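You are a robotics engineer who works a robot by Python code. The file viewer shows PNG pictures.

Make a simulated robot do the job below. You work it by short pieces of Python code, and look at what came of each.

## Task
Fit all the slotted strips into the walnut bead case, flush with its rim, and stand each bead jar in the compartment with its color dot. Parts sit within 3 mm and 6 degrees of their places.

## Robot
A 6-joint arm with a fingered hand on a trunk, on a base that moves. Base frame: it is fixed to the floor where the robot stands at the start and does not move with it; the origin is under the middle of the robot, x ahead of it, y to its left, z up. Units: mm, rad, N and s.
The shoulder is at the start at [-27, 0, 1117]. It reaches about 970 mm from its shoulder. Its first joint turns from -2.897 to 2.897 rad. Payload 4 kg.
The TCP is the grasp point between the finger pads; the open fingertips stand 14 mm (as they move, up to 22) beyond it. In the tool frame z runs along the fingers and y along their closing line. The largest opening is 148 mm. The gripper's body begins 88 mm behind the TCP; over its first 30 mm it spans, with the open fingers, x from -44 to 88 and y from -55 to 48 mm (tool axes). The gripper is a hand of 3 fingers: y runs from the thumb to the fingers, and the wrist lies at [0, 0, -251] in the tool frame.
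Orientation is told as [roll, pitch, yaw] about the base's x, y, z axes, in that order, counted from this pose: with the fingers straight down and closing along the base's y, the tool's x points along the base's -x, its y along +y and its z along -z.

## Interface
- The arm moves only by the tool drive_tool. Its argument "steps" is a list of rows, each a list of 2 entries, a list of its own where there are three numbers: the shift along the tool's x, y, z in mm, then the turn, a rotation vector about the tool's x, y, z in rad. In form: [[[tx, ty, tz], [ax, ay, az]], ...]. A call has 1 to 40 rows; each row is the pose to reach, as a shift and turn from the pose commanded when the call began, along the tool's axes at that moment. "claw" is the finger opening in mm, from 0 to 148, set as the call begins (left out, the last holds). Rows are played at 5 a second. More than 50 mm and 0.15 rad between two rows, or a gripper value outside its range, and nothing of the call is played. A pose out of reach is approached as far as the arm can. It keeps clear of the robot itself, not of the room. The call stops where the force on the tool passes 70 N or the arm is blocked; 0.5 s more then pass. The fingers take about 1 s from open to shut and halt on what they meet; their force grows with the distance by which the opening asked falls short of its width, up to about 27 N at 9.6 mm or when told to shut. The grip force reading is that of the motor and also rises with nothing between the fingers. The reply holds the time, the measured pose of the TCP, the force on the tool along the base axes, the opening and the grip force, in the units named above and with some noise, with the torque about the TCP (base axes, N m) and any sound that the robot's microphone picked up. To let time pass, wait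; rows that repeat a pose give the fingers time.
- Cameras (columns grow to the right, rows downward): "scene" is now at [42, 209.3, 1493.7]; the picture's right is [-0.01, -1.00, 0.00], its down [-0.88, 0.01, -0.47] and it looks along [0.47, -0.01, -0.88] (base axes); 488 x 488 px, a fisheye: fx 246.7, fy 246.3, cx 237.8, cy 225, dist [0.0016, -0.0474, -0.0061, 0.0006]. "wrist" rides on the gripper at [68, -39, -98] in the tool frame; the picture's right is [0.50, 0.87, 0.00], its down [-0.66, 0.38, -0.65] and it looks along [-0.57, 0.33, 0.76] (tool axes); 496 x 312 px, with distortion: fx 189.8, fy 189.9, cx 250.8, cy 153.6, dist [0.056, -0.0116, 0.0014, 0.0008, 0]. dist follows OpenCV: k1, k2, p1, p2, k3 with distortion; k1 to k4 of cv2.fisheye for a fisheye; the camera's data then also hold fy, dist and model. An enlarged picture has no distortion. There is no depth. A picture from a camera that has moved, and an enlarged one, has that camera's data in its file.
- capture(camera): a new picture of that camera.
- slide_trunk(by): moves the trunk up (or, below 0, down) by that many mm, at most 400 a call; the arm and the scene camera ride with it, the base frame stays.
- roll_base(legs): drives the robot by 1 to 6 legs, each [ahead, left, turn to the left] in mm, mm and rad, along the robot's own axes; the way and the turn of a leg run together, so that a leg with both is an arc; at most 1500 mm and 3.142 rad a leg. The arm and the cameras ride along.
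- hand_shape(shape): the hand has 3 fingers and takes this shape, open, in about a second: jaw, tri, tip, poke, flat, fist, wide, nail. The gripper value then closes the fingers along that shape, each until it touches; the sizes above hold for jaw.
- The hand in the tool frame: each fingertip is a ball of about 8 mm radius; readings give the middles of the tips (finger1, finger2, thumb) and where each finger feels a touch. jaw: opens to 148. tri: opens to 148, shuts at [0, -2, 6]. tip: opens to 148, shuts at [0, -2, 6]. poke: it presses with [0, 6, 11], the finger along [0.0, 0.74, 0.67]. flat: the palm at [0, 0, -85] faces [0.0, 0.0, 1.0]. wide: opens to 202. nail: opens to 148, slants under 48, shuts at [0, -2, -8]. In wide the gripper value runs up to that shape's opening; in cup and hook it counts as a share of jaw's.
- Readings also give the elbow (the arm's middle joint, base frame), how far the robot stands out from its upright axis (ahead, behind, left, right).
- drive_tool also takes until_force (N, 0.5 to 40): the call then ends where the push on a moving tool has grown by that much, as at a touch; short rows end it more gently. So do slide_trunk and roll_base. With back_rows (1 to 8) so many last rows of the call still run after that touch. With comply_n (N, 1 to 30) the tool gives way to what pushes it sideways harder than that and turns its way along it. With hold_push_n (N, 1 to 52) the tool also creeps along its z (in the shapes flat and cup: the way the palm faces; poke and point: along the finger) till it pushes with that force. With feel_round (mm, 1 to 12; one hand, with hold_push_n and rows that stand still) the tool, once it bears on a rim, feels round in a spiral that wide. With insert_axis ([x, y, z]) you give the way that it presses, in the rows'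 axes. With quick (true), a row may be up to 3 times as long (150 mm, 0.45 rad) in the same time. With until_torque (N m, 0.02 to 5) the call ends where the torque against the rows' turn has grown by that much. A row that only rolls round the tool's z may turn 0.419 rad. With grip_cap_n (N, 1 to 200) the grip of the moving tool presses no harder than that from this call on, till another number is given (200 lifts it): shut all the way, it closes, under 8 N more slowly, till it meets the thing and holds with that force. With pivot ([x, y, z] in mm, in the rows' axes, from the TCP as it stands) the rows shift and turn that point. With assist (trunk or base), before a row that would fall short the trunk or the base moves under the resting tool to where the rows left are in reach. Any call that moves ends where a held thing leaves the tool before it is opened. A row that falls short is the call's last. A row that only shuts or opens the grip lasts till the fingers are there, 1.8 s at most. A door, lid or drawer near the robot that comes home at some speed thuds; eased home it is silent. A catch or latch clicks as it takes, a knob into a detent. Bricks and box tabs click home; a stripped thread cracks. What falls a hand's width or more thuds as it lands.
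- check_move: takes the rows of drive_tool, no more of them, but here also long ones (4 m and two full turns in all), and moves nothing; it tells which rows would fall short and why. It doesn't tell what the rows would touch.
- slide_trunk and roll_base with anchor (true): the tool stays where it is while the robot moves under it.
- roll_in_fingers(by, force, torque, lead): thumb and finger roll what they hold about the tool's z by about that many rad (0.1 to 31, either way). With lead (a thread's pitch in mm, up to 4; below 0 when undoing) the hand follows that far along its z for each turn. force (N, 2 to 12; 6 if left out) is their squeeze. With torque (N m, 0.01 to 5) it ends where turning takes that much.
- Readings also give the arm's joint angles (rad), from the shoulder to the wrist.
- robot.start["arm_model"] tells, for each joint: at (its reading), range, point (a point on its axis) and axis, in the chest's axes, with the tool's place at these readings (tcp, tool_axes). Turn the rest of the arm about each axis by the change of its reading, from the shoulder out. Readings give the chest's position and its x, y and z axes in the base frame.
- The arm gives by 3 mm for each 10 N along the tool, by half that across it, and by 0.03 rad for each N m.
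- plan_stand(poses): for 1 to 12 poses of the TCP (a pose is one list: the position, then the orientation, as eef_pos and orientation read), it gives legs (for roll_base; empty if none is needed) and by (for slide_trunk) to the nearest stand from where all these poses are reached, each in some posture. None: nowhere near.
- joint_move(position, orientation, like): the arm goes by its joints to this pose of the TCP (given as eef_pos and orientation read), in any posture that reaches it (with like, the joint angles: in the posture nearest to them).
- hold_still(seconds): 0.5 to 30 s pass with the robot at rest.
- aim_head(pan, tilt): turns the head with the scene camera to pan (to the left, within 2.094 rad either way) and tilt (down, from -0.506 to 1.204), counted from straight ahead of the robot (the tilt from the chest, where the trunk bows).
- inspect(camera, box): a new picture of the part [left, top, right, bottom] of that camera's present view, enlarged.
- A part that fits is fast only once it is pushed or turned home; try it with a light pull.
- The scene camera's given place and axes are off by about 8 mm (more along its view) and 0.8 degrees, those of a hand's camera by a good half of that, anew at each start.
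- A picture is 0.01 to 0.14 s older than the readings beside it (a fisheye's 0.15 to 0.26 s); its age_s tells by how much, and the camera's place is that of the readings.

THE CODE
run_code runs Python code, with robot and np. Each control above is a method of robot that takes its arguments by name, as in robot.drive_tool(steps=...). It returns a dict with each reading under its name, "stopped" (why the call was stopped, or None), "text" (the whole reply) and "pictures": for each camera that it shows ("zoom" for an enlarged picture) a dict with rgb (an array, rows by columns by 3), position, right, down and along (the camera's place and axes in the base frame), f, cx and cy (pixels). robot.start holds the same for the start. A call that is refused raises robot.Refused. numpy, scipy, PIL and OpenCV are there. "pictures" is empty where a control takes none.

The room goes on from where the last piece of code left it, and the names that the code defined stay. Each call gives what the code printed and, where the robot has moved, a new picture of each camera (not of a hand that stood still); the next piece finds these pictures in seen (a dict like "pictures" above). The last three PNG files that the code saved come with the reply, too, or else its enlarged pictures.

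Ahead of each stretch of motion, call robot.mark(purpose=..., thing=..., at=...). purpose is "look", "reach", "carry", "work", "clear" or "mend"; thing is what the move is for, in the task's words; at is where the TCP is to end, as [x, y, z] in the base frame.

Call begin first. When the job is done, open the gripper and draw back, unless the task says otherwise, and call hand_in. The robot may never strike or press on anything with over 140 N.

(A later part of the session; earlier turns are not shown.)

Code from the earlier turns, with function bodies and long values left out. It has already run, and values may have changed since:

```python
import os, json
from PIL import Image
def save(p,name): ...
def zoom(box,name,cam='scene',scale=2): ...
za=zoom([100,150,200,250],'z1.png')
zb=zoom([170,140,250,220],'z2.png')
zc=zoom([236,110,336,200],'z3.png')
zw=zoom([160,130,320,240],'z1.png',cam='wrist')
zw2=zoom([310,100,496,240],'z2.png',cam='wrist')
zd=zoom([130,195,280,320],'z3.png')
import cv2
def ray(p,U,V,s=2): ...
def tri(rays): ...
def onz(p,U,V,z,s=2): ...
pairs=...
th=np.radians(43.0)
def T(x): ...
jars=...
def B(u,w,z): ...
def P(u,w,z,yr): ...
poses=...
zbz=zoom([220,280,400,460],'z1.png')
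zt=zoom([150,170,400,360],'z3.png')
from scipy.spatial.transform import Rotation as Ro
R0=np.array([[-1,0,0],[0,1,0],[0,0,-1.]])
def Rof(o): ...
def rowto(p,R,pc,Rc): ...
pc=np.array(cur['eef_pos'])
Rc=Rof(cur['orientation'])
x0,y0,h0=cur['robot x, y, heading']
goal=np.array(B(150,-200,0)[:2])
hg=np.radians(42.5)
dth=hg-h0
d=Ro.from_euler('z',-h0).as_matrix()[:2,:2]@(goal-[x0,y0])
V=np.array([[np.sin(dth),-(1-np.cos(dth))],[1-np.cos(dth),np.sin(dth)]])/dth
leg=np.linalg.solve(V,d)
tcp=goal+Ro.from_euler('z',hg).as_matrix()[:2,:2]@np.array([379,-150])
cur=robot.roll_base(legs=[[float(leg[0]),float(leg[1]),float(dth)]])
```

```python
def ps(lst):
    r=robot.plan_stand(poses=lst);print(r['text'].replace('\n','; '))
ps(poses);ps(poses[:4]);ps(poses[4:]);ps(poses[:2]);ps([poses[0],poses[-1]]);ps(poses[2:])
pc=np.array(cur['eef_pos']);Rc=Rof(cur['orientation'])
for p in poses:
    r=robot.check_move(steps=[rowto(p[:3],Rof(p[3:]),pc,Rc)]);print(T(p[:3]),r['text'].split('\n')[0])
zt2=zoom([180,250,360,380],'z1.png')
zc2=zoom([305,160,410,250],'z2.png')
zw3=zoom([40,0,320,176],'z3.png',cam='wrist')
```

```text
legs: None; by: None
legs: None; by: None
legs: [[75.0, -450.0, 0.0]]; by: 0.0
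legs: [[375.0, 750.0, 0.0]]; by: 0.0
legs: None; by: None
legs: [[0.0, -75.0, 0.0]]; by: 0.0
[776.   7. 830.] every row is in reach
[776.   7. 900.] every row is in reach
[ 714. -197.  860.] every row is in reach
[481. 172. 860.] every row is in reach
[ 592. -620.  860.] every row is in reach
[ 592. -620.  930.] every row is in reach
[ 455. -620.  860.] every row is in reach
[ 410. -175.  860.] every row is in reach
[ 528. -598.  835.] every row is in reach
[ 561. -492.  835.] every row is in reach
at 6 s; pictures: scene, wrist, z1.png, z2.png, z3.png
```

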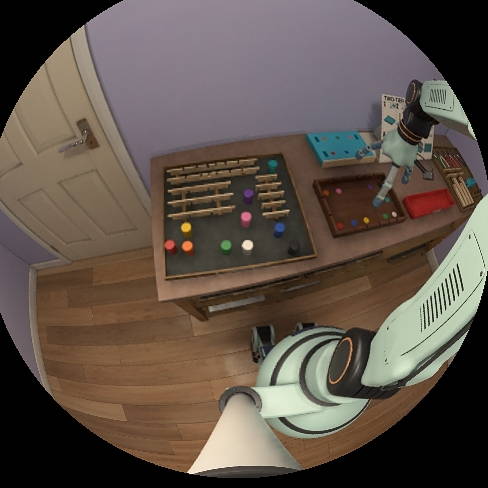

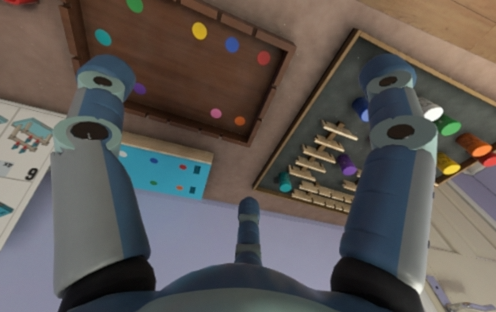

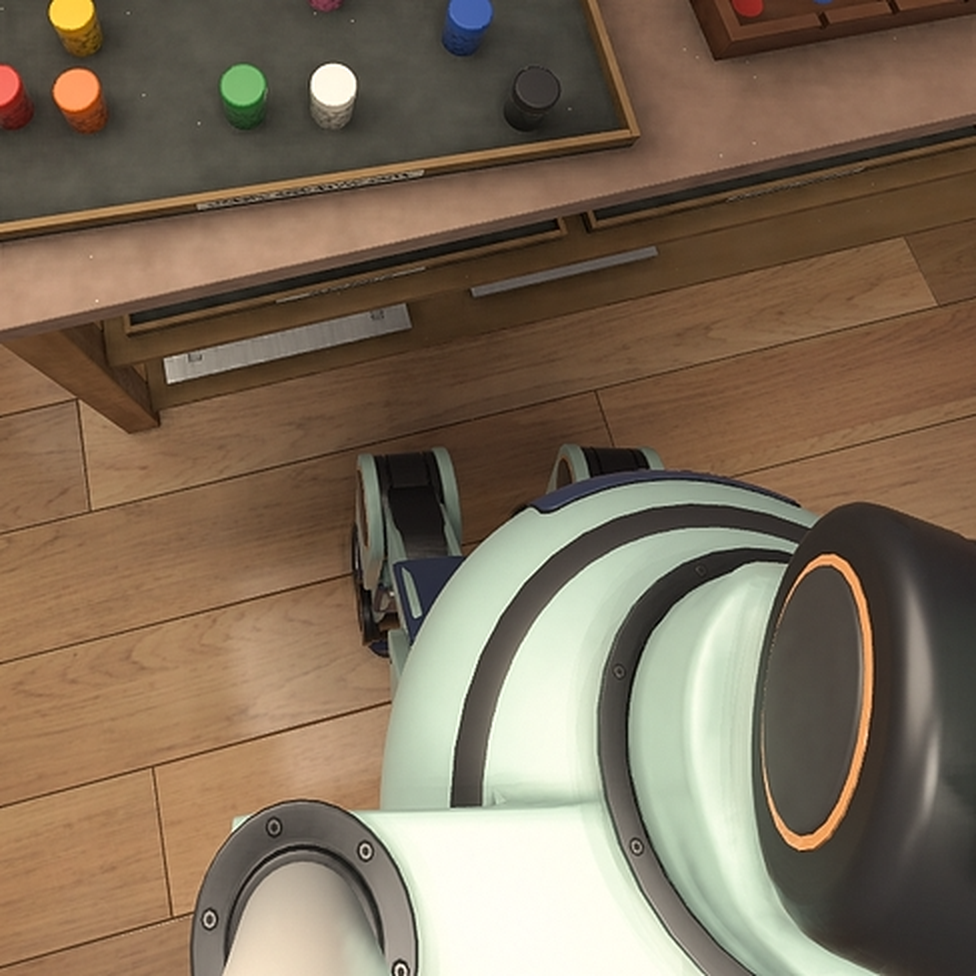

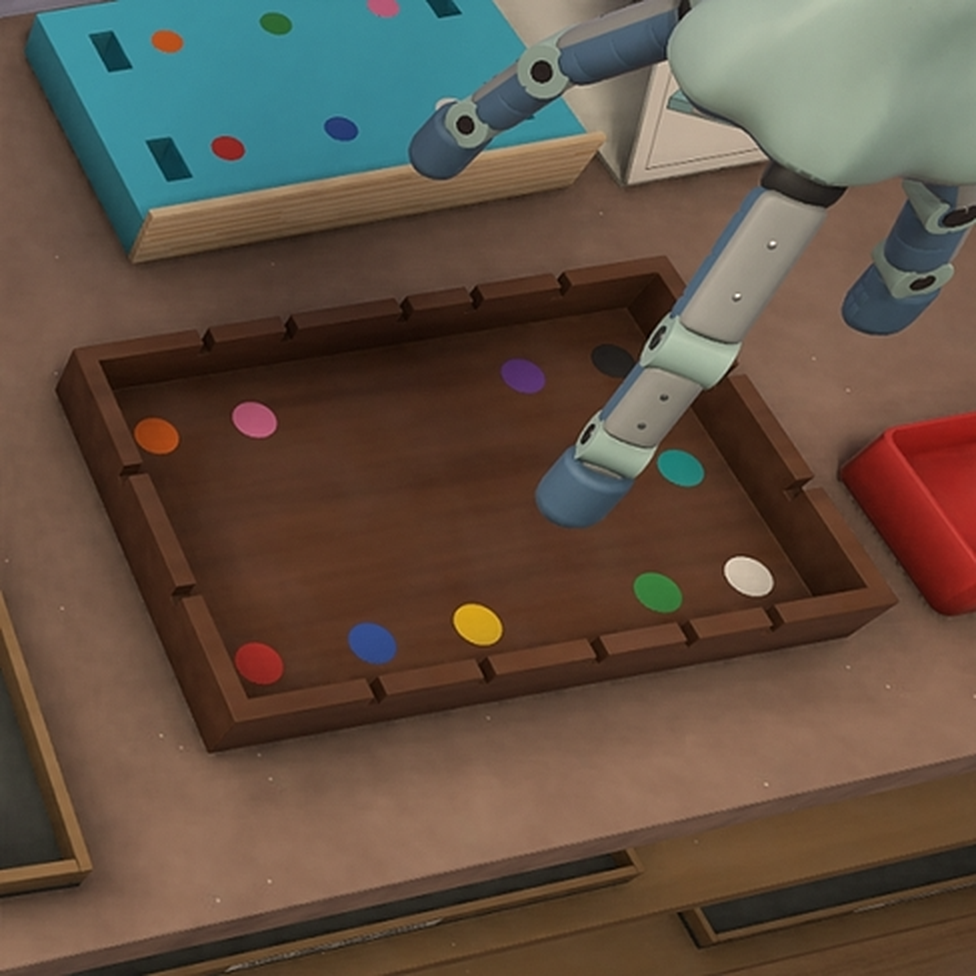

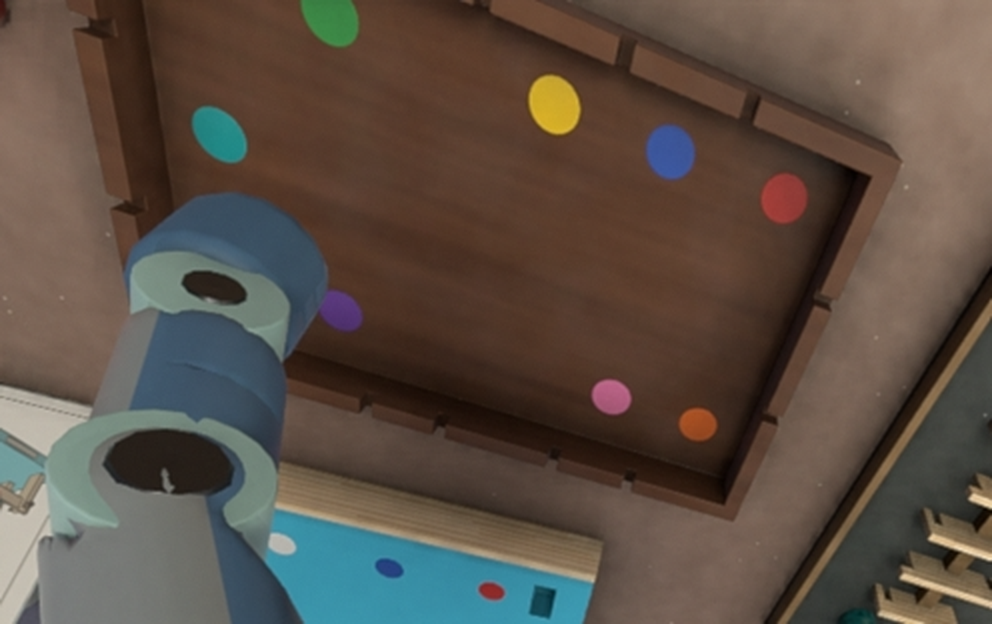

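```python
import pickle
def projraw(p,X):
    X=np.atleast_2d(X)-np.array(p['position'])
    c=np.stack([X@p['right'],X@p['down'],X@p['along']],1)
    k=p['dist']
    if p['model']=='fisheye':
        r=np.hypot(c[:,0],c[:,1]);t=np.arctan2(r,c[:,2]);td=t*(1+k[0]*t**2+k[1]*t**4+k[2]*t**6+k[3]*t**8)
        x=c[:,0]/r*td;y=c[:,1]/r*td
    else:
        a=c[:,0]/c[:,2];b=c[:,1]/c[:,2];r2=a*a+b*b;g=1+k[0]*r2+k[1]*r2**2+k[4]*r2**3
        x=a*g+2*k[2]*a*b+k[3]*(r2+2*a*a);y=b*g+k[2]*(r2+2*b*b)+2*k[3]*a*b
    return np.stack([p['f']*x+p['cx'],p['fy']*y+p['cy']],1)
def meta(p): return {k:v for k,v in p.items() if k!='rgb'}
rs=robot.capture(camera='scene');rw=robot.capture(camera='wrist')
print(rs.keys());print(rs['text'])
np.set_printoptions(precision=4,suppress=True,linewidth=160)
for i in range(3):
    q=robot.capture(camera='wrist');print(meta(q['pictures']['wrist']))
print(meta(rs['pictures']['scene']))
a=zoom([225,25,305,75],'z1.png',cam='wrist');print(a['f'])
b=zoom([225,100,305,150],'z2.png',cam='wrist');print(b['f'])
c=zoom([315,195,365,245],'z3.png');print(c['f'])
```

```text
dict_keys(['stopped', 'text', 'taken', 'pictures'])
taken
{'position': array([ 545.7,  -45.6, 1177.6]), 'right': array([-0.8836,  0.4683, -0.0006]), 'down': array([0.354 , 0.6686, 0.654 ]), 'along': array([ 0.3066,  0.5776, -0.7565]), 'f': 189.8, 'cx': 250.8, 'cy': 153.6, 'fy': 189.9, 'dist': array([ 0.056 , -0.0116,  0.0014,  0.0008,  0.    ]), 'model': 'radial', 'age_s': 0.039}
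{'position': array([ 545.7,  -45.6, 1177.6]), 'right': array([-0.8836,  0.4683, -0.0006]), 'down': array([0.354 , 0.6686, 0.654 ]), 'along': array([ 0.3066,  0.5776, -0.7565]), 'f': 189.8, 'cx': 250.8, 'cy': 153.6, 'fy': 189.9, 'dist': array([ 0.056 , -0.0116,  0.0014,  0.0008,  0.    ]), 'model': 'radial', 'age_s': 0.039}
{'position': array([ 545.7,  -45.6, 1177.6]), 'right': array([-0.8836,  0.4683, -0.0006]), 'down': array([0.354 , 0.6686, 0.654 ]), 'along': array([ 0.3066,  0.5776, -0.7565]), 'f': 189.8, 'cx': 250.8, 'cy': 153.6, 'fy': 189.9, 'dist': array([ 0.056 , -0.0116,  0.0014,  0.0008,  0.    ]), 'model': 'radial', 'age_s': 0.039}
{'position': array([ 105.2,  152.9, 1493.7]), 'right': array([ 0.52  , -0.8542,  0.    ]), 'down': array([-0.7548, -0.4595, -0.4681]), 'along': array([ 0.3999,  0.2434, -0.8837]), 'f': 246.7, 'cx': 237.8, 'cy': 225.0, 'fy': 246.3, 'dist': array([ 0.0016, -0.0474, -0.0061,  0.0006]), 'model': 'fisheye', 'age_s': 0.219}
1189.5
1181.3
1820.5
at 6 s; pictures: z1.png, z2.png, z3.png
```

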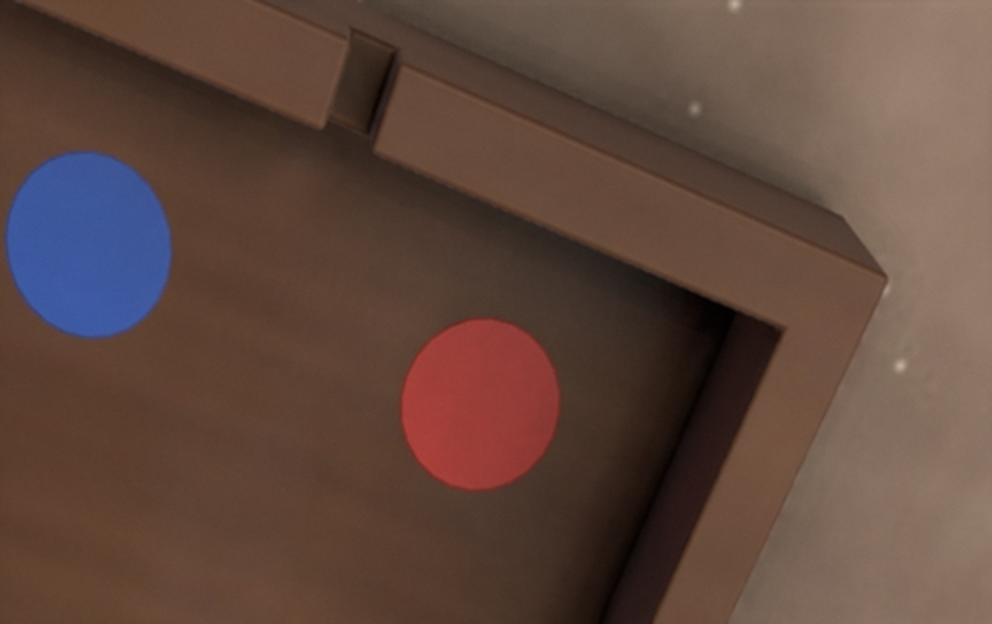

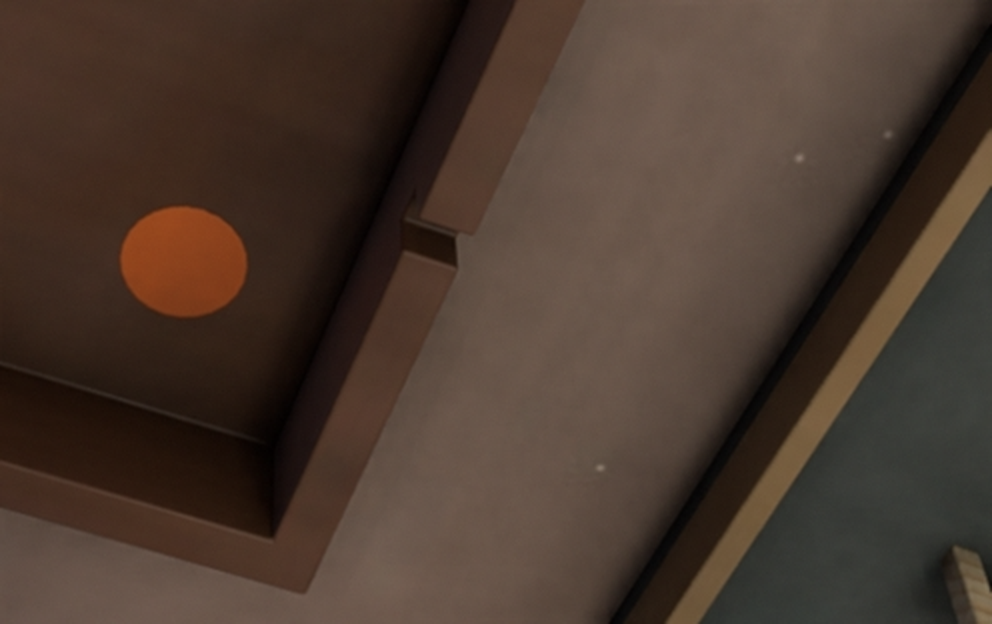

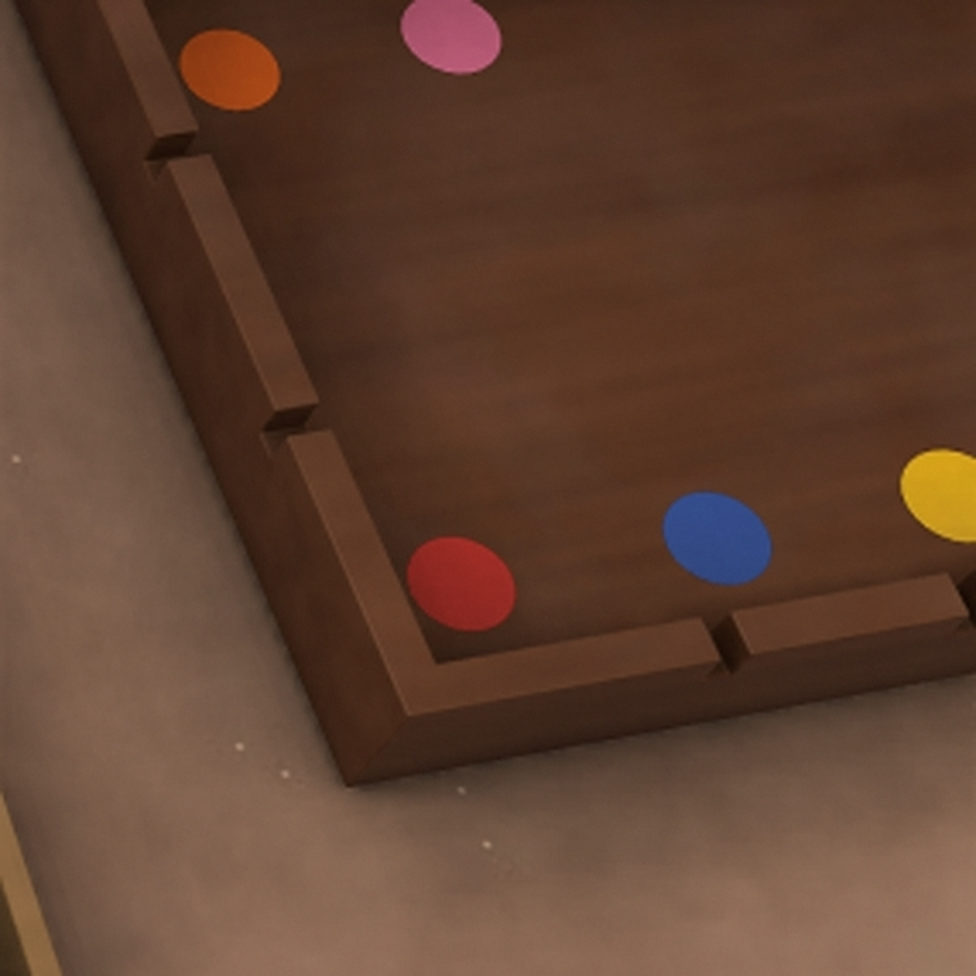

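```python
import time
def tiles(cam,pts,zoomf=6,margin=6):
    raw=robot.capture(camera=cam)['pictures'][cam]
    Hh,Ww=raw['rgb'].shape[:2]
    uv=projraw(raw,pts)
    front=(np.atleast_2d(pts)-raw['position'])@raw['along']>0.3*np.linalg.norm(np.atleast_2d(pts)-raw['position'],axis=1)
    ok=front&(uv[:,0]>0)&(uv[:,0]<Ww)&(uv[:,1]>0)&(uv[:,1]<Hh)
    uv=uv[ok];out=[]
    bw,bh=Ww/zoomf,Hh/zoomf
    if len(uv)==0: return dict(cam=cam,raw=raw,ims=out)
    lo=uv.min(0)-margin;hi=uv.max(0)+margin
    nx=max(1,int(np.ceil((hi[0]-lo[0])/(bw*0.9))));ny=max(1,int(np.ceil((hi[1]-lo[1])/(bh*0.9))))
    xs=np.linspace(lo[0]+bw/2,hi[0]-bw/2,nx) if nx>1 else [(lo[0]+hi[0])/2]
    ys=np.linspace(lo[1]+bh/2,hi[1]-bh/2,ny) if ny>1 else [(lo[1]+hi[1])/2]
    for x in xs:
        for y in ys:
            x=float(np.clip(x,bw/2,Ww-bw/2));y=float(np.clip(y,bh/2,Hh-bh/2))
            if not ((abs(uv[:,0]-x)<bw/2)&(abs(uv[:,1]-y)<bh/2)).any(): continue
            out.append(robot.inspect(camera=cam,box=[int(x-bw/2),int(y-bh/2),int(x+bw/2),int(y+bh/2)])['pictures']['zoom'])
    return dict(cam=cam,raw=raw,ims=out)
def grid(u0,u1,w0,w1,z,n=15): return np.array([B(u,w,z) for u in np.linspace(u0,u1,n) for w in np.linspace(w0,w1,n)])
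t0=time.time()
V1s=tiles('scene',np.vstack([grid(390,800,-240,200,835),grid(410,645,-665,-320,835)]))
V1w=tiles('wrist',np.vstack([grid(390,800,-240,200,835),grid(410,645,-665,-320,835)]))
print(len(V1s['ims']),len(V1w['ims']),time.time()-t0,[round(p['f']) for p in V1s['ims']],[round(p['f']) for p in V1w['ims']])
V0s=dict(cam='scene',raw=robot.start['pictures']['scene'],ims=[za,zb,zc,zd])
V0w=dict(cam='wrist',raw=robot.start['pictures']['wrist'],ims=[zw,zw2])
def sheet(ims,name,cols=4):
    h,w=ims[0]['rgb'].shape[:2];rows=(len(ims)+cols-1)//cols
    S=np.zeros((rows*h,cols*w,3),np.uint8)
    for i,p in enumerate(ims): S[(i//cols)*h:(i//cols+1)*h,(i%cols)*w:(i%cols+1)*w]=p['rgb']
    Image.fromarray(S).save(name)
sheet(V1s['ims'],'z1.png');sheet(V1w['ims'],'z2.png',5)
print(os.cpu_count())
```

```text
8 35 19.455581426620483 [1368, 1392, 1404, 1432, 1248, 1281, 896, 942] [1165, 1158, 1160, 1165, 1165, 1152, 1145, 1147, 1160, 1153, 1147, 1142, 1140, 1167, 1160, 1152, 1142, 1140, 1151, 1169, 1154, 1144, 1144, 1144, 1145, 1154, 1154, 1158, 1158, 1152, 1170, 1172, 1178, 1178, 1170]
2
at 6 s; pictures: z1.png
```

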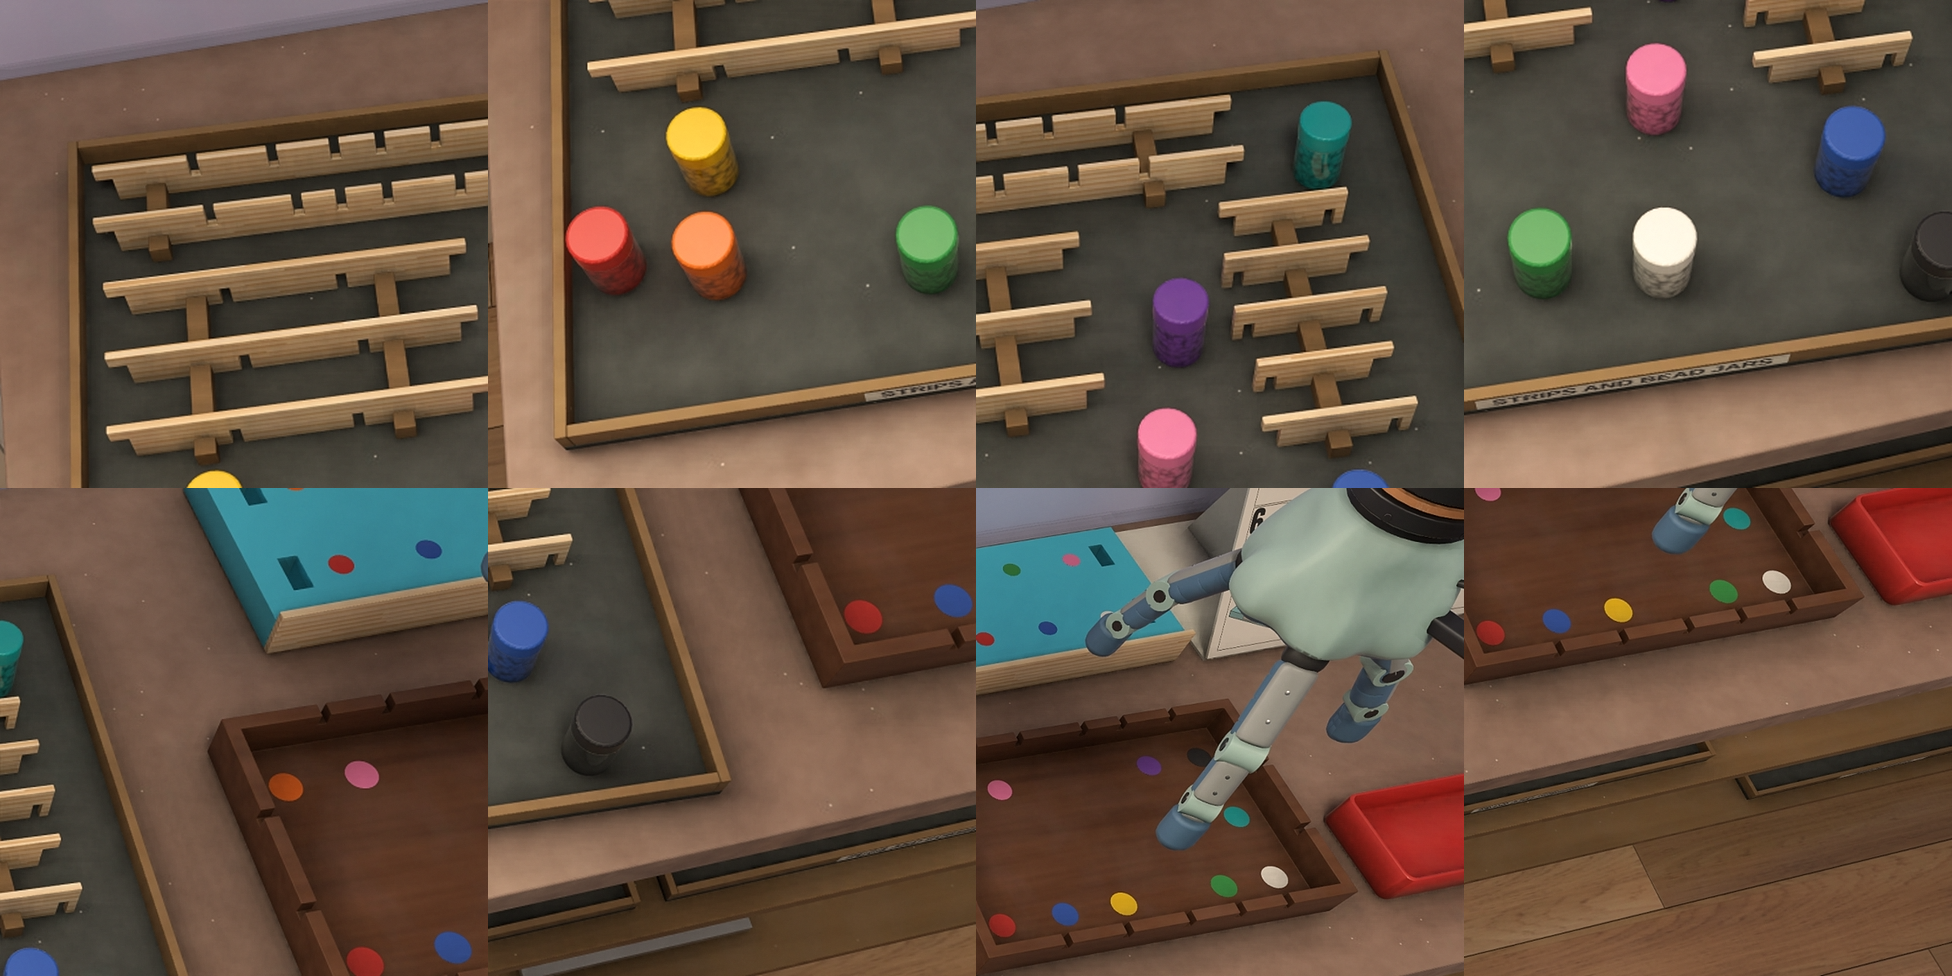

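```python
src=r'''
from scipy.optimize import least_squares
from scipy.ndimage import map_coordinates, gaussian_filter, gaussian_filter1d
PAR={}; PRI={}
def setp(n,v,prior=None):
    PAR[n]=float(v)
    if prior is not None: PRI[n]=(float(v),prior)
def rv(v): return cv2.Rodrigues(np.array(v,float))[0]
def Rz(a): c,s=np.cos(a),np.sin(a); return np.array([[c,-s,0],[s,c,0],[0,0,1.]])
S6=['x','y','z','a','b','c']
def g6(P,n): return np.array([P[n+k] for k in S6[:3]]),np.array([P[n+k] for k in S6[3:]])
def n6(n): return [n+k for k in S6]
def addview(V,name,st=0.4,sr=0.0007):
    V['name']=name
    r=V['raw'];M=np.stack([r['right'],r['down'],r['along']],1);U,_,W=np.linalg.svd(M);V['R']=U@W;V['p']=np.array(r['position'],float)
    for k in S6[:3]: setp(name+k,0,st)
    for k in S6[3:]: setp(name+k,0,sr)
    VIEWS[name]=V
    return V
def campose(V,P):
    t,r=g6(P,V['cam']+'_');t2,r2=g6(P,V['name'])
    return V['p']+V['R']@(t+t2), V['R']@rv(r+r2)
def nproj(V,P,X):
    o,R=campose(V,P);c=(X-o)@R
    return c[:,:2]/c[:,2:3],c[:,2]
def cray(V,im,U,Vv,s=2,P=None):
    o,R=campose(V,P or PAR);u=(U+0.5)/s-0.5;v=(Vv+0.5)/s-0.5
    d=R@np.array([(u-im['cx'])/im['f'],(v-im['cy'])/im['f'],1]);return o,d/np.linalg.norm(d)
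def conz(V,im,U,Vv,z,s=2):
    o,d=cray(V,im,U,Vv,s);return o+d*(z-o[2])/d[2]
def solve(resfun,names,loss='soft_l1',fs=1.0,nfev=15,verbose=False):
    x0=np.array([PAR[n] for n in names]);P=dict(PAR)
    pn=[n for n in names if n in PRI]
    sc=np.array([0.003 if (n[-1] in 'abc' or n.endswith('yaw')) else 1.0 for n in names])
    def f(x):
        for n,v in zip(names,x0+x*sc): P[n]=v
        r=resfun(P)
        if loss is not None: r=np.sign(r)*fs*np.sqrt(np.log1p((r/fs)**2)) if loss=='cauchy' else np.sign(r)*fs*np.sqrt(2*(np.sqrt(1+(r/fs)**2)-1))
        return np.concatenate([r,[(P[n]-PRI[n][0])/PRI[n][1] for n in pn],1e-3*x])
    def jac(x):
        f0=f(x);J=np.empty((len(f0),len(x)))
        for i in range(len(x)):
            xx=x.copy();xx[i]+=1e-3;J[:,i]=(f(xx)-f0)/1e-3
        return J
    s=least_squares(f,np.zeros(len(names)),jac=jac,max_nfev=nfev,ftol=1e-5,xtol=1e-5)
    for n,v in zip(names,x0+s.x*sc): PAR[n]=float(v)
    C=np.linalg.inv(s.jac.T@s.jac)
    return dict(zip(names,np.sqrt(np.diag(C))*sc))
'''
open('lib1.py','w').write(src);exec(src)
VIEWS={}
for k in S6[:3]: setp('wrist_'+k,0,2.7);setp('scene_'+k,0,5.5)
for k in S6[3:]: setp('wrist_'+k,0,0.005);setp('scene_'+k,0,0.008)
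V1s['ims'].append(zc2)
addview(V0s,'v0s');addview(V0w,'v0w');addview(V1s,'v1s');addview(V1w,'v1w')
obs=[]
def ob(V,im,d,s=2):
    for k,(U,Vv) in d.items(): obs.append((V,k,np.array([((U+.5)/s-.5-im['cx'])/im['f'],((Vv+.5)/s-.5-im['cy'])/im['f']]),im['f']))
ob(V0s,zc,{'d'+k:v[0] for k,v in pairs.items()});ob(V0w,zw,{'d'+k:v[1] for k,v in pairs.items()})
ob(V0s,zc,dict(dred=(397,753),dblue=(489,679),dyellow=(573,612),dgreen=(711,502),dwhite=(778,448)))
ob(V1s,zc2,dict(dorange=(156,435),dpink=(254,419),dpurple=(522,375),dteal=(681,467),dred=(259,663),dblue=(372,642),dyellow=(477,624),dgreen=(658,592),dwhite=(748,576),dc_nl=(236,721),dc_nr=(896,603),dc_fr=(666,256),dc_fl=(76,350),db_nl=(210,753),db_nr=(846,636)))
ob(V1w,zw3,dict(dteal=(219,134),dyellow=(554,104),dblue=(670,152),dred=(784,198),dpink=(611,397),dorange=(698,424),dc_nl=(901,161),dc_fl=(733,519)))
ob(V0s,zd,{'j'+k:v for k,v in jars.items()});ob(V0s,zb,dict(jteal=(361,208)))
ob(V0w,zw2,dict(jgreen=(815,209)))
I=V1s['ims']
ob(V1s,I[1],dict(jyellow=(696-488,133),jred=(598-488,234),jorange=(704-488,239),jgreen=(927-488,234)),1)
ob(V1s,I[2],dict(jteal=(1325-976,122),jpurple=(1180-976,303),jpink=(1167-976,434)),1)
ob(V1s,I[3],dict(jpink=(1656-1464,70),jgreen=(1539-1464,237),jwhite=(1665-1464,236),jblue=(1853-1464,134)),1)
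ob(V1s,I[5],dict(jblack=(602-488,722-488)),1)
ob(V1w,V1w['raw'] and dict(f=1,cx=0,cy=0),{})
pts=sorted({o[1] for o in obs})
for k in pts:
    rr=[]
    for V,kk,q,f in obs:
        if kk==k:
            o,R=campose(V,PAR);d=R@[q[0],q[1],1];rr.append((o,d/np.linalg.norm(d)))
    x,_=tri(rr)
    for a_,v in zip('xyz',x): setp(k+'_'+a_,v)
setp('zdot',817);setp('zjar',867)
def pt(P,k):
    z=P['zjar'] if k[0]=='j' else P[k+'_z'] if '_' in k else P['zdot']
    return np.array([[P[k+'_x'],P[k+'_y'],z]])
def res(P): return np.concatenate([(nproj(V,P,pt(P,k))[0][0]-q)*f/0.6 for V,k,q,f in obs])
names=n6('wrist_')+n6('scene_')+sum([n6(v) for v in VIEWS],[])+[k+'_'+a_ for k in pts for a_ in ('xyz' if '_' in k else 'xy')]+['zdot','zjar']
sd=solve(res,names,nfev=30)
print(np.std(res(PAR)))
for n in ['wrist_','scene_']+list(VIEWS): print(n,np.array([PAR[k] for k in n6(n)]),np.array([sd[k] for k in n6(n)]))
for k in pts: print(k,np.round(T(pt(PAR,k)[0]),1))
print(sd['zdot'],sd['zjar'])
```

```text
0.5803510278609674
wrist_ [-0.805   2.4353  0.7556  0.0019 -0.003  -0.0012] [2.5652 2.2037 2.1876 0.0023 0.0032 0.0033]
scene_ [0.4157 6.9954 1.0361 0.     0.0021 0.0074] [1.8545 2.0893 3.1248 0.0021 0.0028 0.0035]
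v0s [-0.0585  0.0057 -0.0406 -0.      0.0001  0.0003] [0.3785 0.3777 0.3758 0.0006 0.0006 0.0006]
v0w [-0.1048 -0.0271  0.0257  0.0002 -0.0002  0.0001] [0.3796 0.3788 0.3897 0.0007 0.0007 0.0007]
v1s [ 0.0607  0.0313  0.046   0.     -0.0001 -0.0003] [0.3775 0.3777 0.375  0.0006 0.0006 0.0006]
v1w [ 0.0872  0.0806 -0.0092 -0.0001  0.0002 -0.0001] [0.3805 0.3773 0.3899 0.0007 0.0007 0.0007]
db_nl [ 412.5 -318.3  817.6]
db_nr [ 405.7 -637.2  818.1]
dblack [ 576.7 -609.6  821.3]
dblue [ 448.6 -413.2  821.3]
dc_fl [ 622.9 -323.2  849. ]
dc_fr [ 615.4 -642.8  850. ]
dc_nl [ 413.3 -318.4  848.6]
dc_nr [ 405.8 -637.5  849.1]
dgreen [ 445.2 -559.2  821.3]
dorange [ 582.  -359.5  821.3]
dpink [ 581.1 -411.9  821.3]
dpurple [ 578.  -559.   821.3]
dred [ 449.5 -356.6  821.3]
dteal [ 508.5 -608.1  821.3]
dwhite [ 444.2 -606.5  821.3]
dyellow [ 447.2 -466.5  821.3]
jblack [ 402.1 -170.9  863.7]
jblue [ 466.1 -144.9  863.7]
jgreen [444.5  16.4 863.7]
jorange [464.8 122.9 863.7]
jpink [521.9 -58.2 863.7]
jpurple [600.3 -83.6 863.7]
jred [478.3 173.4 863.7]
jteal [ 707.4 -196.   863.7]
jwhite [432.4 -41.9 863.7]
jyellow [523.5 120.1 863.7]
3.5930303353716764 3.805546683146832
at 6 s; pictures: none, as the robot has not moved
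```

```python
src=r'''
# object frames: x along the length, y across, z up, origin at top middle
def extr(poly,y0,y1):
    p=np.array(poly,float);q=np.roll(p,-1,0);n=len(p)
    def m(a,y): return np.stack([a[:,0],np.full(len(a),y),a[:,1]],1)
    A=np.vstack([m(p,y0),m(p,y1),m(p,y0)]);Bq=np.vstack([m(q,y0),m(q,y1),m(p,y1)])
    return np.stack([A,Bq],1)
def colboxes(x0,x1,ztop,zbot,cuts,y0,y1):
    # cuts: (xa,xb,zt,zb) remaining material in this stretch
    out=[];x=x0
    for xa,xb,zt,zb in sorted(cuts):
        if xa>x+1e-6: out.append([[x,y0,zbot],[xa,y1,ztop]])
        out.append([[xa,y0,zb],[xb,y1,zt]]);x=xb
    if x<x1-1e-6: out.append([[x,y0,zbot],[x1,y1,ztop]])
    return out
STR={}
def strip_geo(P,n):
    k=STR[n];L=P[k['g']+'_L']/2;t=P['s_t']/2;h=P['s_h'];tl=P['s_tl'];tb=P['s_th'];sw=P['s_sw']/2
    sl=sorted(P[k['g']+'_s%d'%i] for i in range(k['ns']));cuts=[]
    poly=[(-L,0)]
    if k['up']:
        sd_=P['s_du']
        for s in sl: poly+=[(s-sw,0),(s-sw,-sd_),(s+sw,-sd_),(s+sw,0)];cuts.append((s-sw,s+sw,-sd_,-h))
    poly+=[(L,0)]
    if k['tabs'][1]: poly+=[(L,-tb),(L-tl,-tb),(L-tl,-h)];cuts.append((L-tl,L,0,-tb))
    else: poly+=[(L,-h)]
    if not k['up']:
        sd_=P['s_dd']
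        for s in sl[::-1]: poly+=[(s+sw,-h),(s+sw,-sd_),(s-sw,-sd_),(s-sw,-h)];cuts.append((s-sw,s+sw,0,-sd_))
    if k['tabs'][0]: poly+=[(-L+tl,-h),(-L+tl,-tb),(-L,-tb)];cuts.append((-L,-L+tl,0,-tb))
    else: poly+=[(-L,-h)]
    return extr(poly,-t,t),np.array(colboxes(-L,L,0,-h,cuts,-t,t))
def case_geo(P,n='case'):
    L=P['c_L']/2;W=P['c_W']/2;t=P['c_t'];H=P['c_H'];D=P['c_D'];w=P['c_nw']/2;d=P['c_nd']
    E=[];Bx=[]
    def wall(ln,ns,mp):
        ns=sorted(ns)
        for off,e,zb in ((0,ln,-H),(t,ln-t,-D)):
            pl=[(-e,0)]
            for s in ns: pl+=[(s-w,0),(s-w,-d),(s+w,-d),(s+w,0)]
            pl+=[(e,0),(e,zb),(-e,zb)]
            for a,b in zip(pl[:-1],pl[1:]): E.append([mp(a[0],off,a[1]),mp(b[0],off,b[1])])
        for s in ns:
            for a in ((s-w,0),(s-w,-d),(s+w,-d),(s+w,0)): E.append([mp(a[0],0,a[1]),mp(a[0],t,a[1])])
        for b in colboxes(-ln,ln,0,-H,[(s-w,s+w,-d,-H) for s in ns],0,t):
            c=np.array([mp(*b[0]),mp(*b[1])]);Bx.append([c.min(0),c.max(0)])
    wall(L,[P['c_f%d'%i] for i in range(5)],lambda s,o,z:(-s,W-o,z) and (s,W-o,z))
    wall(L,[P['c_n%d'%i] for i in range(5)],lambda s,o,z:(s,-W+o,z))
    wall(W,[P['c_e0'],P['c_e1']],lambda s,o,z:(L-o,s,z))
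    wall(W,[P['c_e0'],P['c_e1']],lambda s,o,z:(-L+o,s,z))
    Bx.append([[-L,-W,-H],[L,W,-D]])
    return np.array(E,float),np.array(Bx,float)
FR={}   # object name -> function(P) giving a parent frame (p,R), for held things
def opose(P,n):
    p=np.array([P[n+'_x'],P[n+'_y'],P[n+'_z']]);R=Rz(P[n+'_yaw'])@rv([P[n+'_a'],P[n+'_b'],0])
    if n in FR:
        p0,R0_=FR[n](P);return p0+R0_@p,R0_@R
    return p,R
def geo(P,n): return case_geo(P) if n=='case' else strip_geo(P,n)
def wedges(P,n):
    E,_=geo(P,n);p,R=opose(P,n);return E@R.T+p
def np6(n): return [n+'_'+k for k in ('x','y','z','yaw','a','b')]
JAR={}
def occluded(X,o,objs,caps=(),P=None):
    P=P or PAR
    occ=np.zeros(len(X),bool)
    for n in objs:
        _,Bx=geo(P,n);p,R=opose(P,n);x=(X-p)@R;d=(o-p)@R-x;d/=np.linalg.norm(d,axis=1,keepdims=True)
        d[abs(d)<1e-9]=1e-9
        for lo,hi in Bx:
            t0=(lo+0.02-x)/d;t1=(hi-0.02-x)/d;a=np.minimum(t0,t1).max(1);b=np.maximum(t0,t1).min(1)
            occ|=(b>np.maximum(a,0)+0.05)&(b>0.25)
    d=o-X;ln=np.linalg.norm(d,axis=1);d=d/ln[:,None]
    for a,b,r in caps:
        for s in np.linspace(0,1,max(2,int(np.linalg.norm(b-a)/(r*0.5))+1)):
            c=a+(b-a)*s;t=np.clip(((c-X)*d).sum(1),0,ln);occ|=np.linalg.norm(X+d*t[:,None]-c,axis=1)<r
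    return occ
def jarcaps(): return [(np.array([v[0],v[1],v[2]-6]),np.array([v[0],v[1],v[2]-36]),19.) for v in JAR.values()]
def smooth(im):
    if 'sm' not in im: im['sm']=cv2.GaussianBlur(im['rgb'].astype(np.float32),(0,0),0.6)
    return im['sm']
def measure(V,n,objs,rng=4.,step=1.5,caps=(),ming=1.2,sel=None,sep=2.5):
    E=wedges(PAR,n);o,R=campose(V,PAR);ln=np.linalg.norm(E[:,1]-E[:,0],axis=1)
    ei=[];ts=[]
    for i,l in enumerate(ln):
        if l<2.5: continue
        m=min(1.3,l*0.3);k=int(np.clip((l-2*m)/step+1,2,max(8,l/5)))
        t=np.linspace(m/l,1-m/l,k);ei+= [i]*k;ts+=list(t)
    ei=np.array(ei);ts=np.array(ts);X=E[ei,0]+(E[ei,1]-E[ei,0])*ts[:,None];D=(E[ei,1]-E[ei,0])/ln[ei,None]
    ok=~occluded(X,o,objs,list(caps)+V.get('caps',[]))
    if sel is not None:
        p_,R_=opose(PAR,n);ok&=sel((X-p_)@R_,D@R_)
    q,z=nproj(V,PAR,X);ok&=z>20
    ei,ts,X,D,q=ei[ok],ts[ok],X[ok],D[ok],q[ok]
    if len(ei)==0: return None
    tq=nproj(V,PAR,X+D)[0]-q;tl=np.linalg.norm(tq,axis=1);tq/=tl[:,None];nq=np.stack([-tq[:,1],tq[:,0]],1)
    # distance to the nearest other, parallel, visible edge in the picture
    dq=q[None]-q[:,None];al=abs((dq*tq[:,None]).sum(2));ac=abs((dq*nq[:,None]).sum(2))
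    par=(abs(tq@tq.T)>0.9)&(ei[:,None]!=ei[None])&(al<tl[:,None]*3.5)&(ac>1e-5)
    near=np.where(par,ac,9).min(1)
    best=np.full(len(ei),0.);out=np.zeros((len(ei),2));wt=np.zeros(len(ei));F=np.zeros(len(ei))
    for im in V['ims']:
        f=im['f'];u=q*f+[im['cx'],im['cy']];Hh,Ww=im['rgb'].shape[:2];m=rng+4
        I=np.where((u[:,0]>m)&(u[:,0]<Ww-1-m)&(u[:,1]>m)&(u[:,1]<Hh-1-m)&(f>best)&(near*f>sep)&(tl*f>0.35))[0]
        if len(I)==0: continue
        ss=np.arange(-rng-2,rng+2.01,0.5);aa=np.array([-1,-0.5,0,0.5,1.])
        hl=np.minimum(tl[I]*f*0.8,3.)
        G=u[I,None,None,:]+nq[I,None,None,:]*ss[None,:,None,None]+tq[I,None,None,:]*aa[None,None,:,None]*hl[:,None,None,None]
        S=cv2.remap(smooth(im),G[...,0].reshape(len(I),-1).astype(np.float32),G[...,1].reshape(len(I),-1).astype(np.float32),cv2.INTER_LINEAR).reshape(len(I),len(ss),5,3).mean(2)
        g=np.linalg.norm(S[:,2:]-S[:,:-2],axis=2);sc=ss[1:-1]
        lim=np.minimum(rng,near[I]*f*0.55)
        pk=np.zeros_like(g,bool);pk[:,1:-1]=(g[:,1:-1]>=g[:,:-2])&(g[:,1:-1]>g[:,2:]);pk&=abs(sc)[None]<=lim[:,None]
        score=np.where(pk,g*np.exp(-0.5*(sc/(rng*0.8))**2),0);j=np.clip(score.argmax(1),1,g.shape[1]-2);r_=np.arange(len(I))
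        gm=g[r_,j];de=(g[r_,j-1]-g[r_,j+1])/(2*np.minimum(g[r_,j-1]-2*gm+g[r_,j+1],-1e-6));off=sc[j]+0.5*np.clip(de,-1,1)
        c1=S[r_,np.clip(j+1-4,0,len(ss)-1)];c2=S[r_,np.clip(j+1+4,0,len(ss)-1)]
        def hand(c): return (c[:,2]>c[:,0]+10)|((c[:,1]>c[:,0]+2)&(c[:,1]>105))
        good=(score.max(1)>0)&(gm>ming)&~hand(c1)&~hand(c2)&((c1[:,0]>c1[:,2]+6)|(c2[:,0]>c2[:,2]+6))
        J=I[good];best[J]=f;out[J]=q[J]+nq[J]*(off[good]/f)[:,None];F[J]=f;wt[J]=np.minimum(1,np.sqrt(gm[good]/8))
    k=best>0
    if not k.any(): return None
    return dict(V=V,n=n,ei=ei[k],t=ts[k],q=out[k],nq=nq[k],w=F[k]*wt[k],f=F[k])
def eres(P,Ms,sig=0.6,raw=False):
    C={};out=[]
    for m in Ms:
        if m['n'] not in C: C[m['n']]=wedges(P,m['n'])
        E=C[m['n']];X=E[m['ei'],0]+(E[m['ei'],1]-E[m['ei'],0])*m['t'][:,None]
        out.append(((nproj(m['V'],P,X)[0]-m['q'])*m['nq']).sum(1)*(m['f'] if raw else m['w']/sig))
    return np.concatenate(out)
def overlay(V,im,objs,s=2,show=None,Ms=None):
    I=cv2.resize(im['rgb'].astype(np.uint8),None,fx=s,fy=s,interpolation=cv2.INTER_CUBIC);o,R=campose(V,PAR)
    for n in (show or objs):
        E=wedges(PAR,n);X=np.vstack([e[0]+(e[1]-e[0])*np.linspace(0,1,max(3,int(np.linalg.norm(e[1]-e[0])/0.8)))[:,None] for e in E])
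        X=X[~occluded(X,o,objs)];q,z=nproj(V,PAR,X);u=((q*im['f']+[im['cx'],im['cy']]+0.5)*s-0.5)[z>10]
        for a,b in np.round(u).astype(int):
            if 0<=a<I.shape[1] and 0<=b<I.shape[0]: I[b,a]=(0,255,255)
    for m in Ms or []:
        if m['V'] is V:
            for a,b in np.round((m['q']*im['f']+[im['cx'],im['cy']]+0.5)*s-0.5).astype(int):
                if 0<=a<I.shape[1]-1 and 0<=b<I.shape[0]-1: I[b:b+2,a:a+2]=(255,0,0)
    return I
def sv(I,name): Image.fromarray(I).save(name)
'''
open('lib2.py','w').write(src);exec(src)
cs=np.array([pt(PAR,'dc_'+k)[0] for k in ('nl','nr','fr','fl')]);c0=cs.mean(0);ex=(cs[1]+cs[2]-cs[0]-cs[3])
for k,v in dict(x=c0[0],y=c0[1],z=c0[2],yaw=np.arctan2(ex[1],ex[0])).items(): setp('case_'+k,v)
setp('case_a',0,0.0005);setp('case_b',0,0.0005)
for k,v in dict(L=319.5,W=209.7,t=10,H=31,D=27.5,nw=6.5,nd=9).items(): setp('c_'+k,v)
def loc(n,X): p,R=opose(PAR,n);return (X-p)@R
zr=PAR['case_z']
fa=[loc('case',conz(V0s,zc,*p,zr)) for p in [(160,442),(232,391),(331,321),(390,279),(462,228)]]
ne=[loc('case',conz(V0s,zc,*p,zr)) for p in [(523,712),(608,645),(695,575),(763,517),(826,468)]]
en=[loc('case',conz(V0s,zc,*p,zr)) for p in [(291,709),(169,612),(781,332),(660,252)]]
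print(np.round(fa,1),np.round(ne,1),np.round(en,1))
for i in range(5): setp('c_f%d'%i,fa[i][0]);setp('c_n%d'%i,ne[i][0])
setp('c_e0',(en[0][1]+en[2][1])/2);setp('c_e1',(en[1][1]+en[3][1])/2)
V1w['ims'].append(zw3)
sv(overlay(V1s,zc2,['case']),'z1.png');sv(overlay(V1w,a,['case']),'z2.png');sv(overlay(V1w,b,['case']),'z3.png')
```

```text
[[-92.5 101.6   0. ]
 [-48.3 102.1   0. ]
 [ 14.9 102.9   0. ]
 [ 54.  103.5   0. ]
 [103.1 104.1   0. ]] [[ -91.   -99.7    0. ]
 [ -40.  -100.3    0. ]
 [  14.9 -100.5    0. ]
 [  60.9  -99.5    0. ]
 [ 102.8 -100.2    0. ]] [[-156.7  -36.8    0. ]
 [-156.6   31.4    0. ]
 [ 155.   -36.6    0. ]
 [ 156.6   32.6    0. ]]
at 6 s; pictures: z1.png, z2.png, z3.png
```

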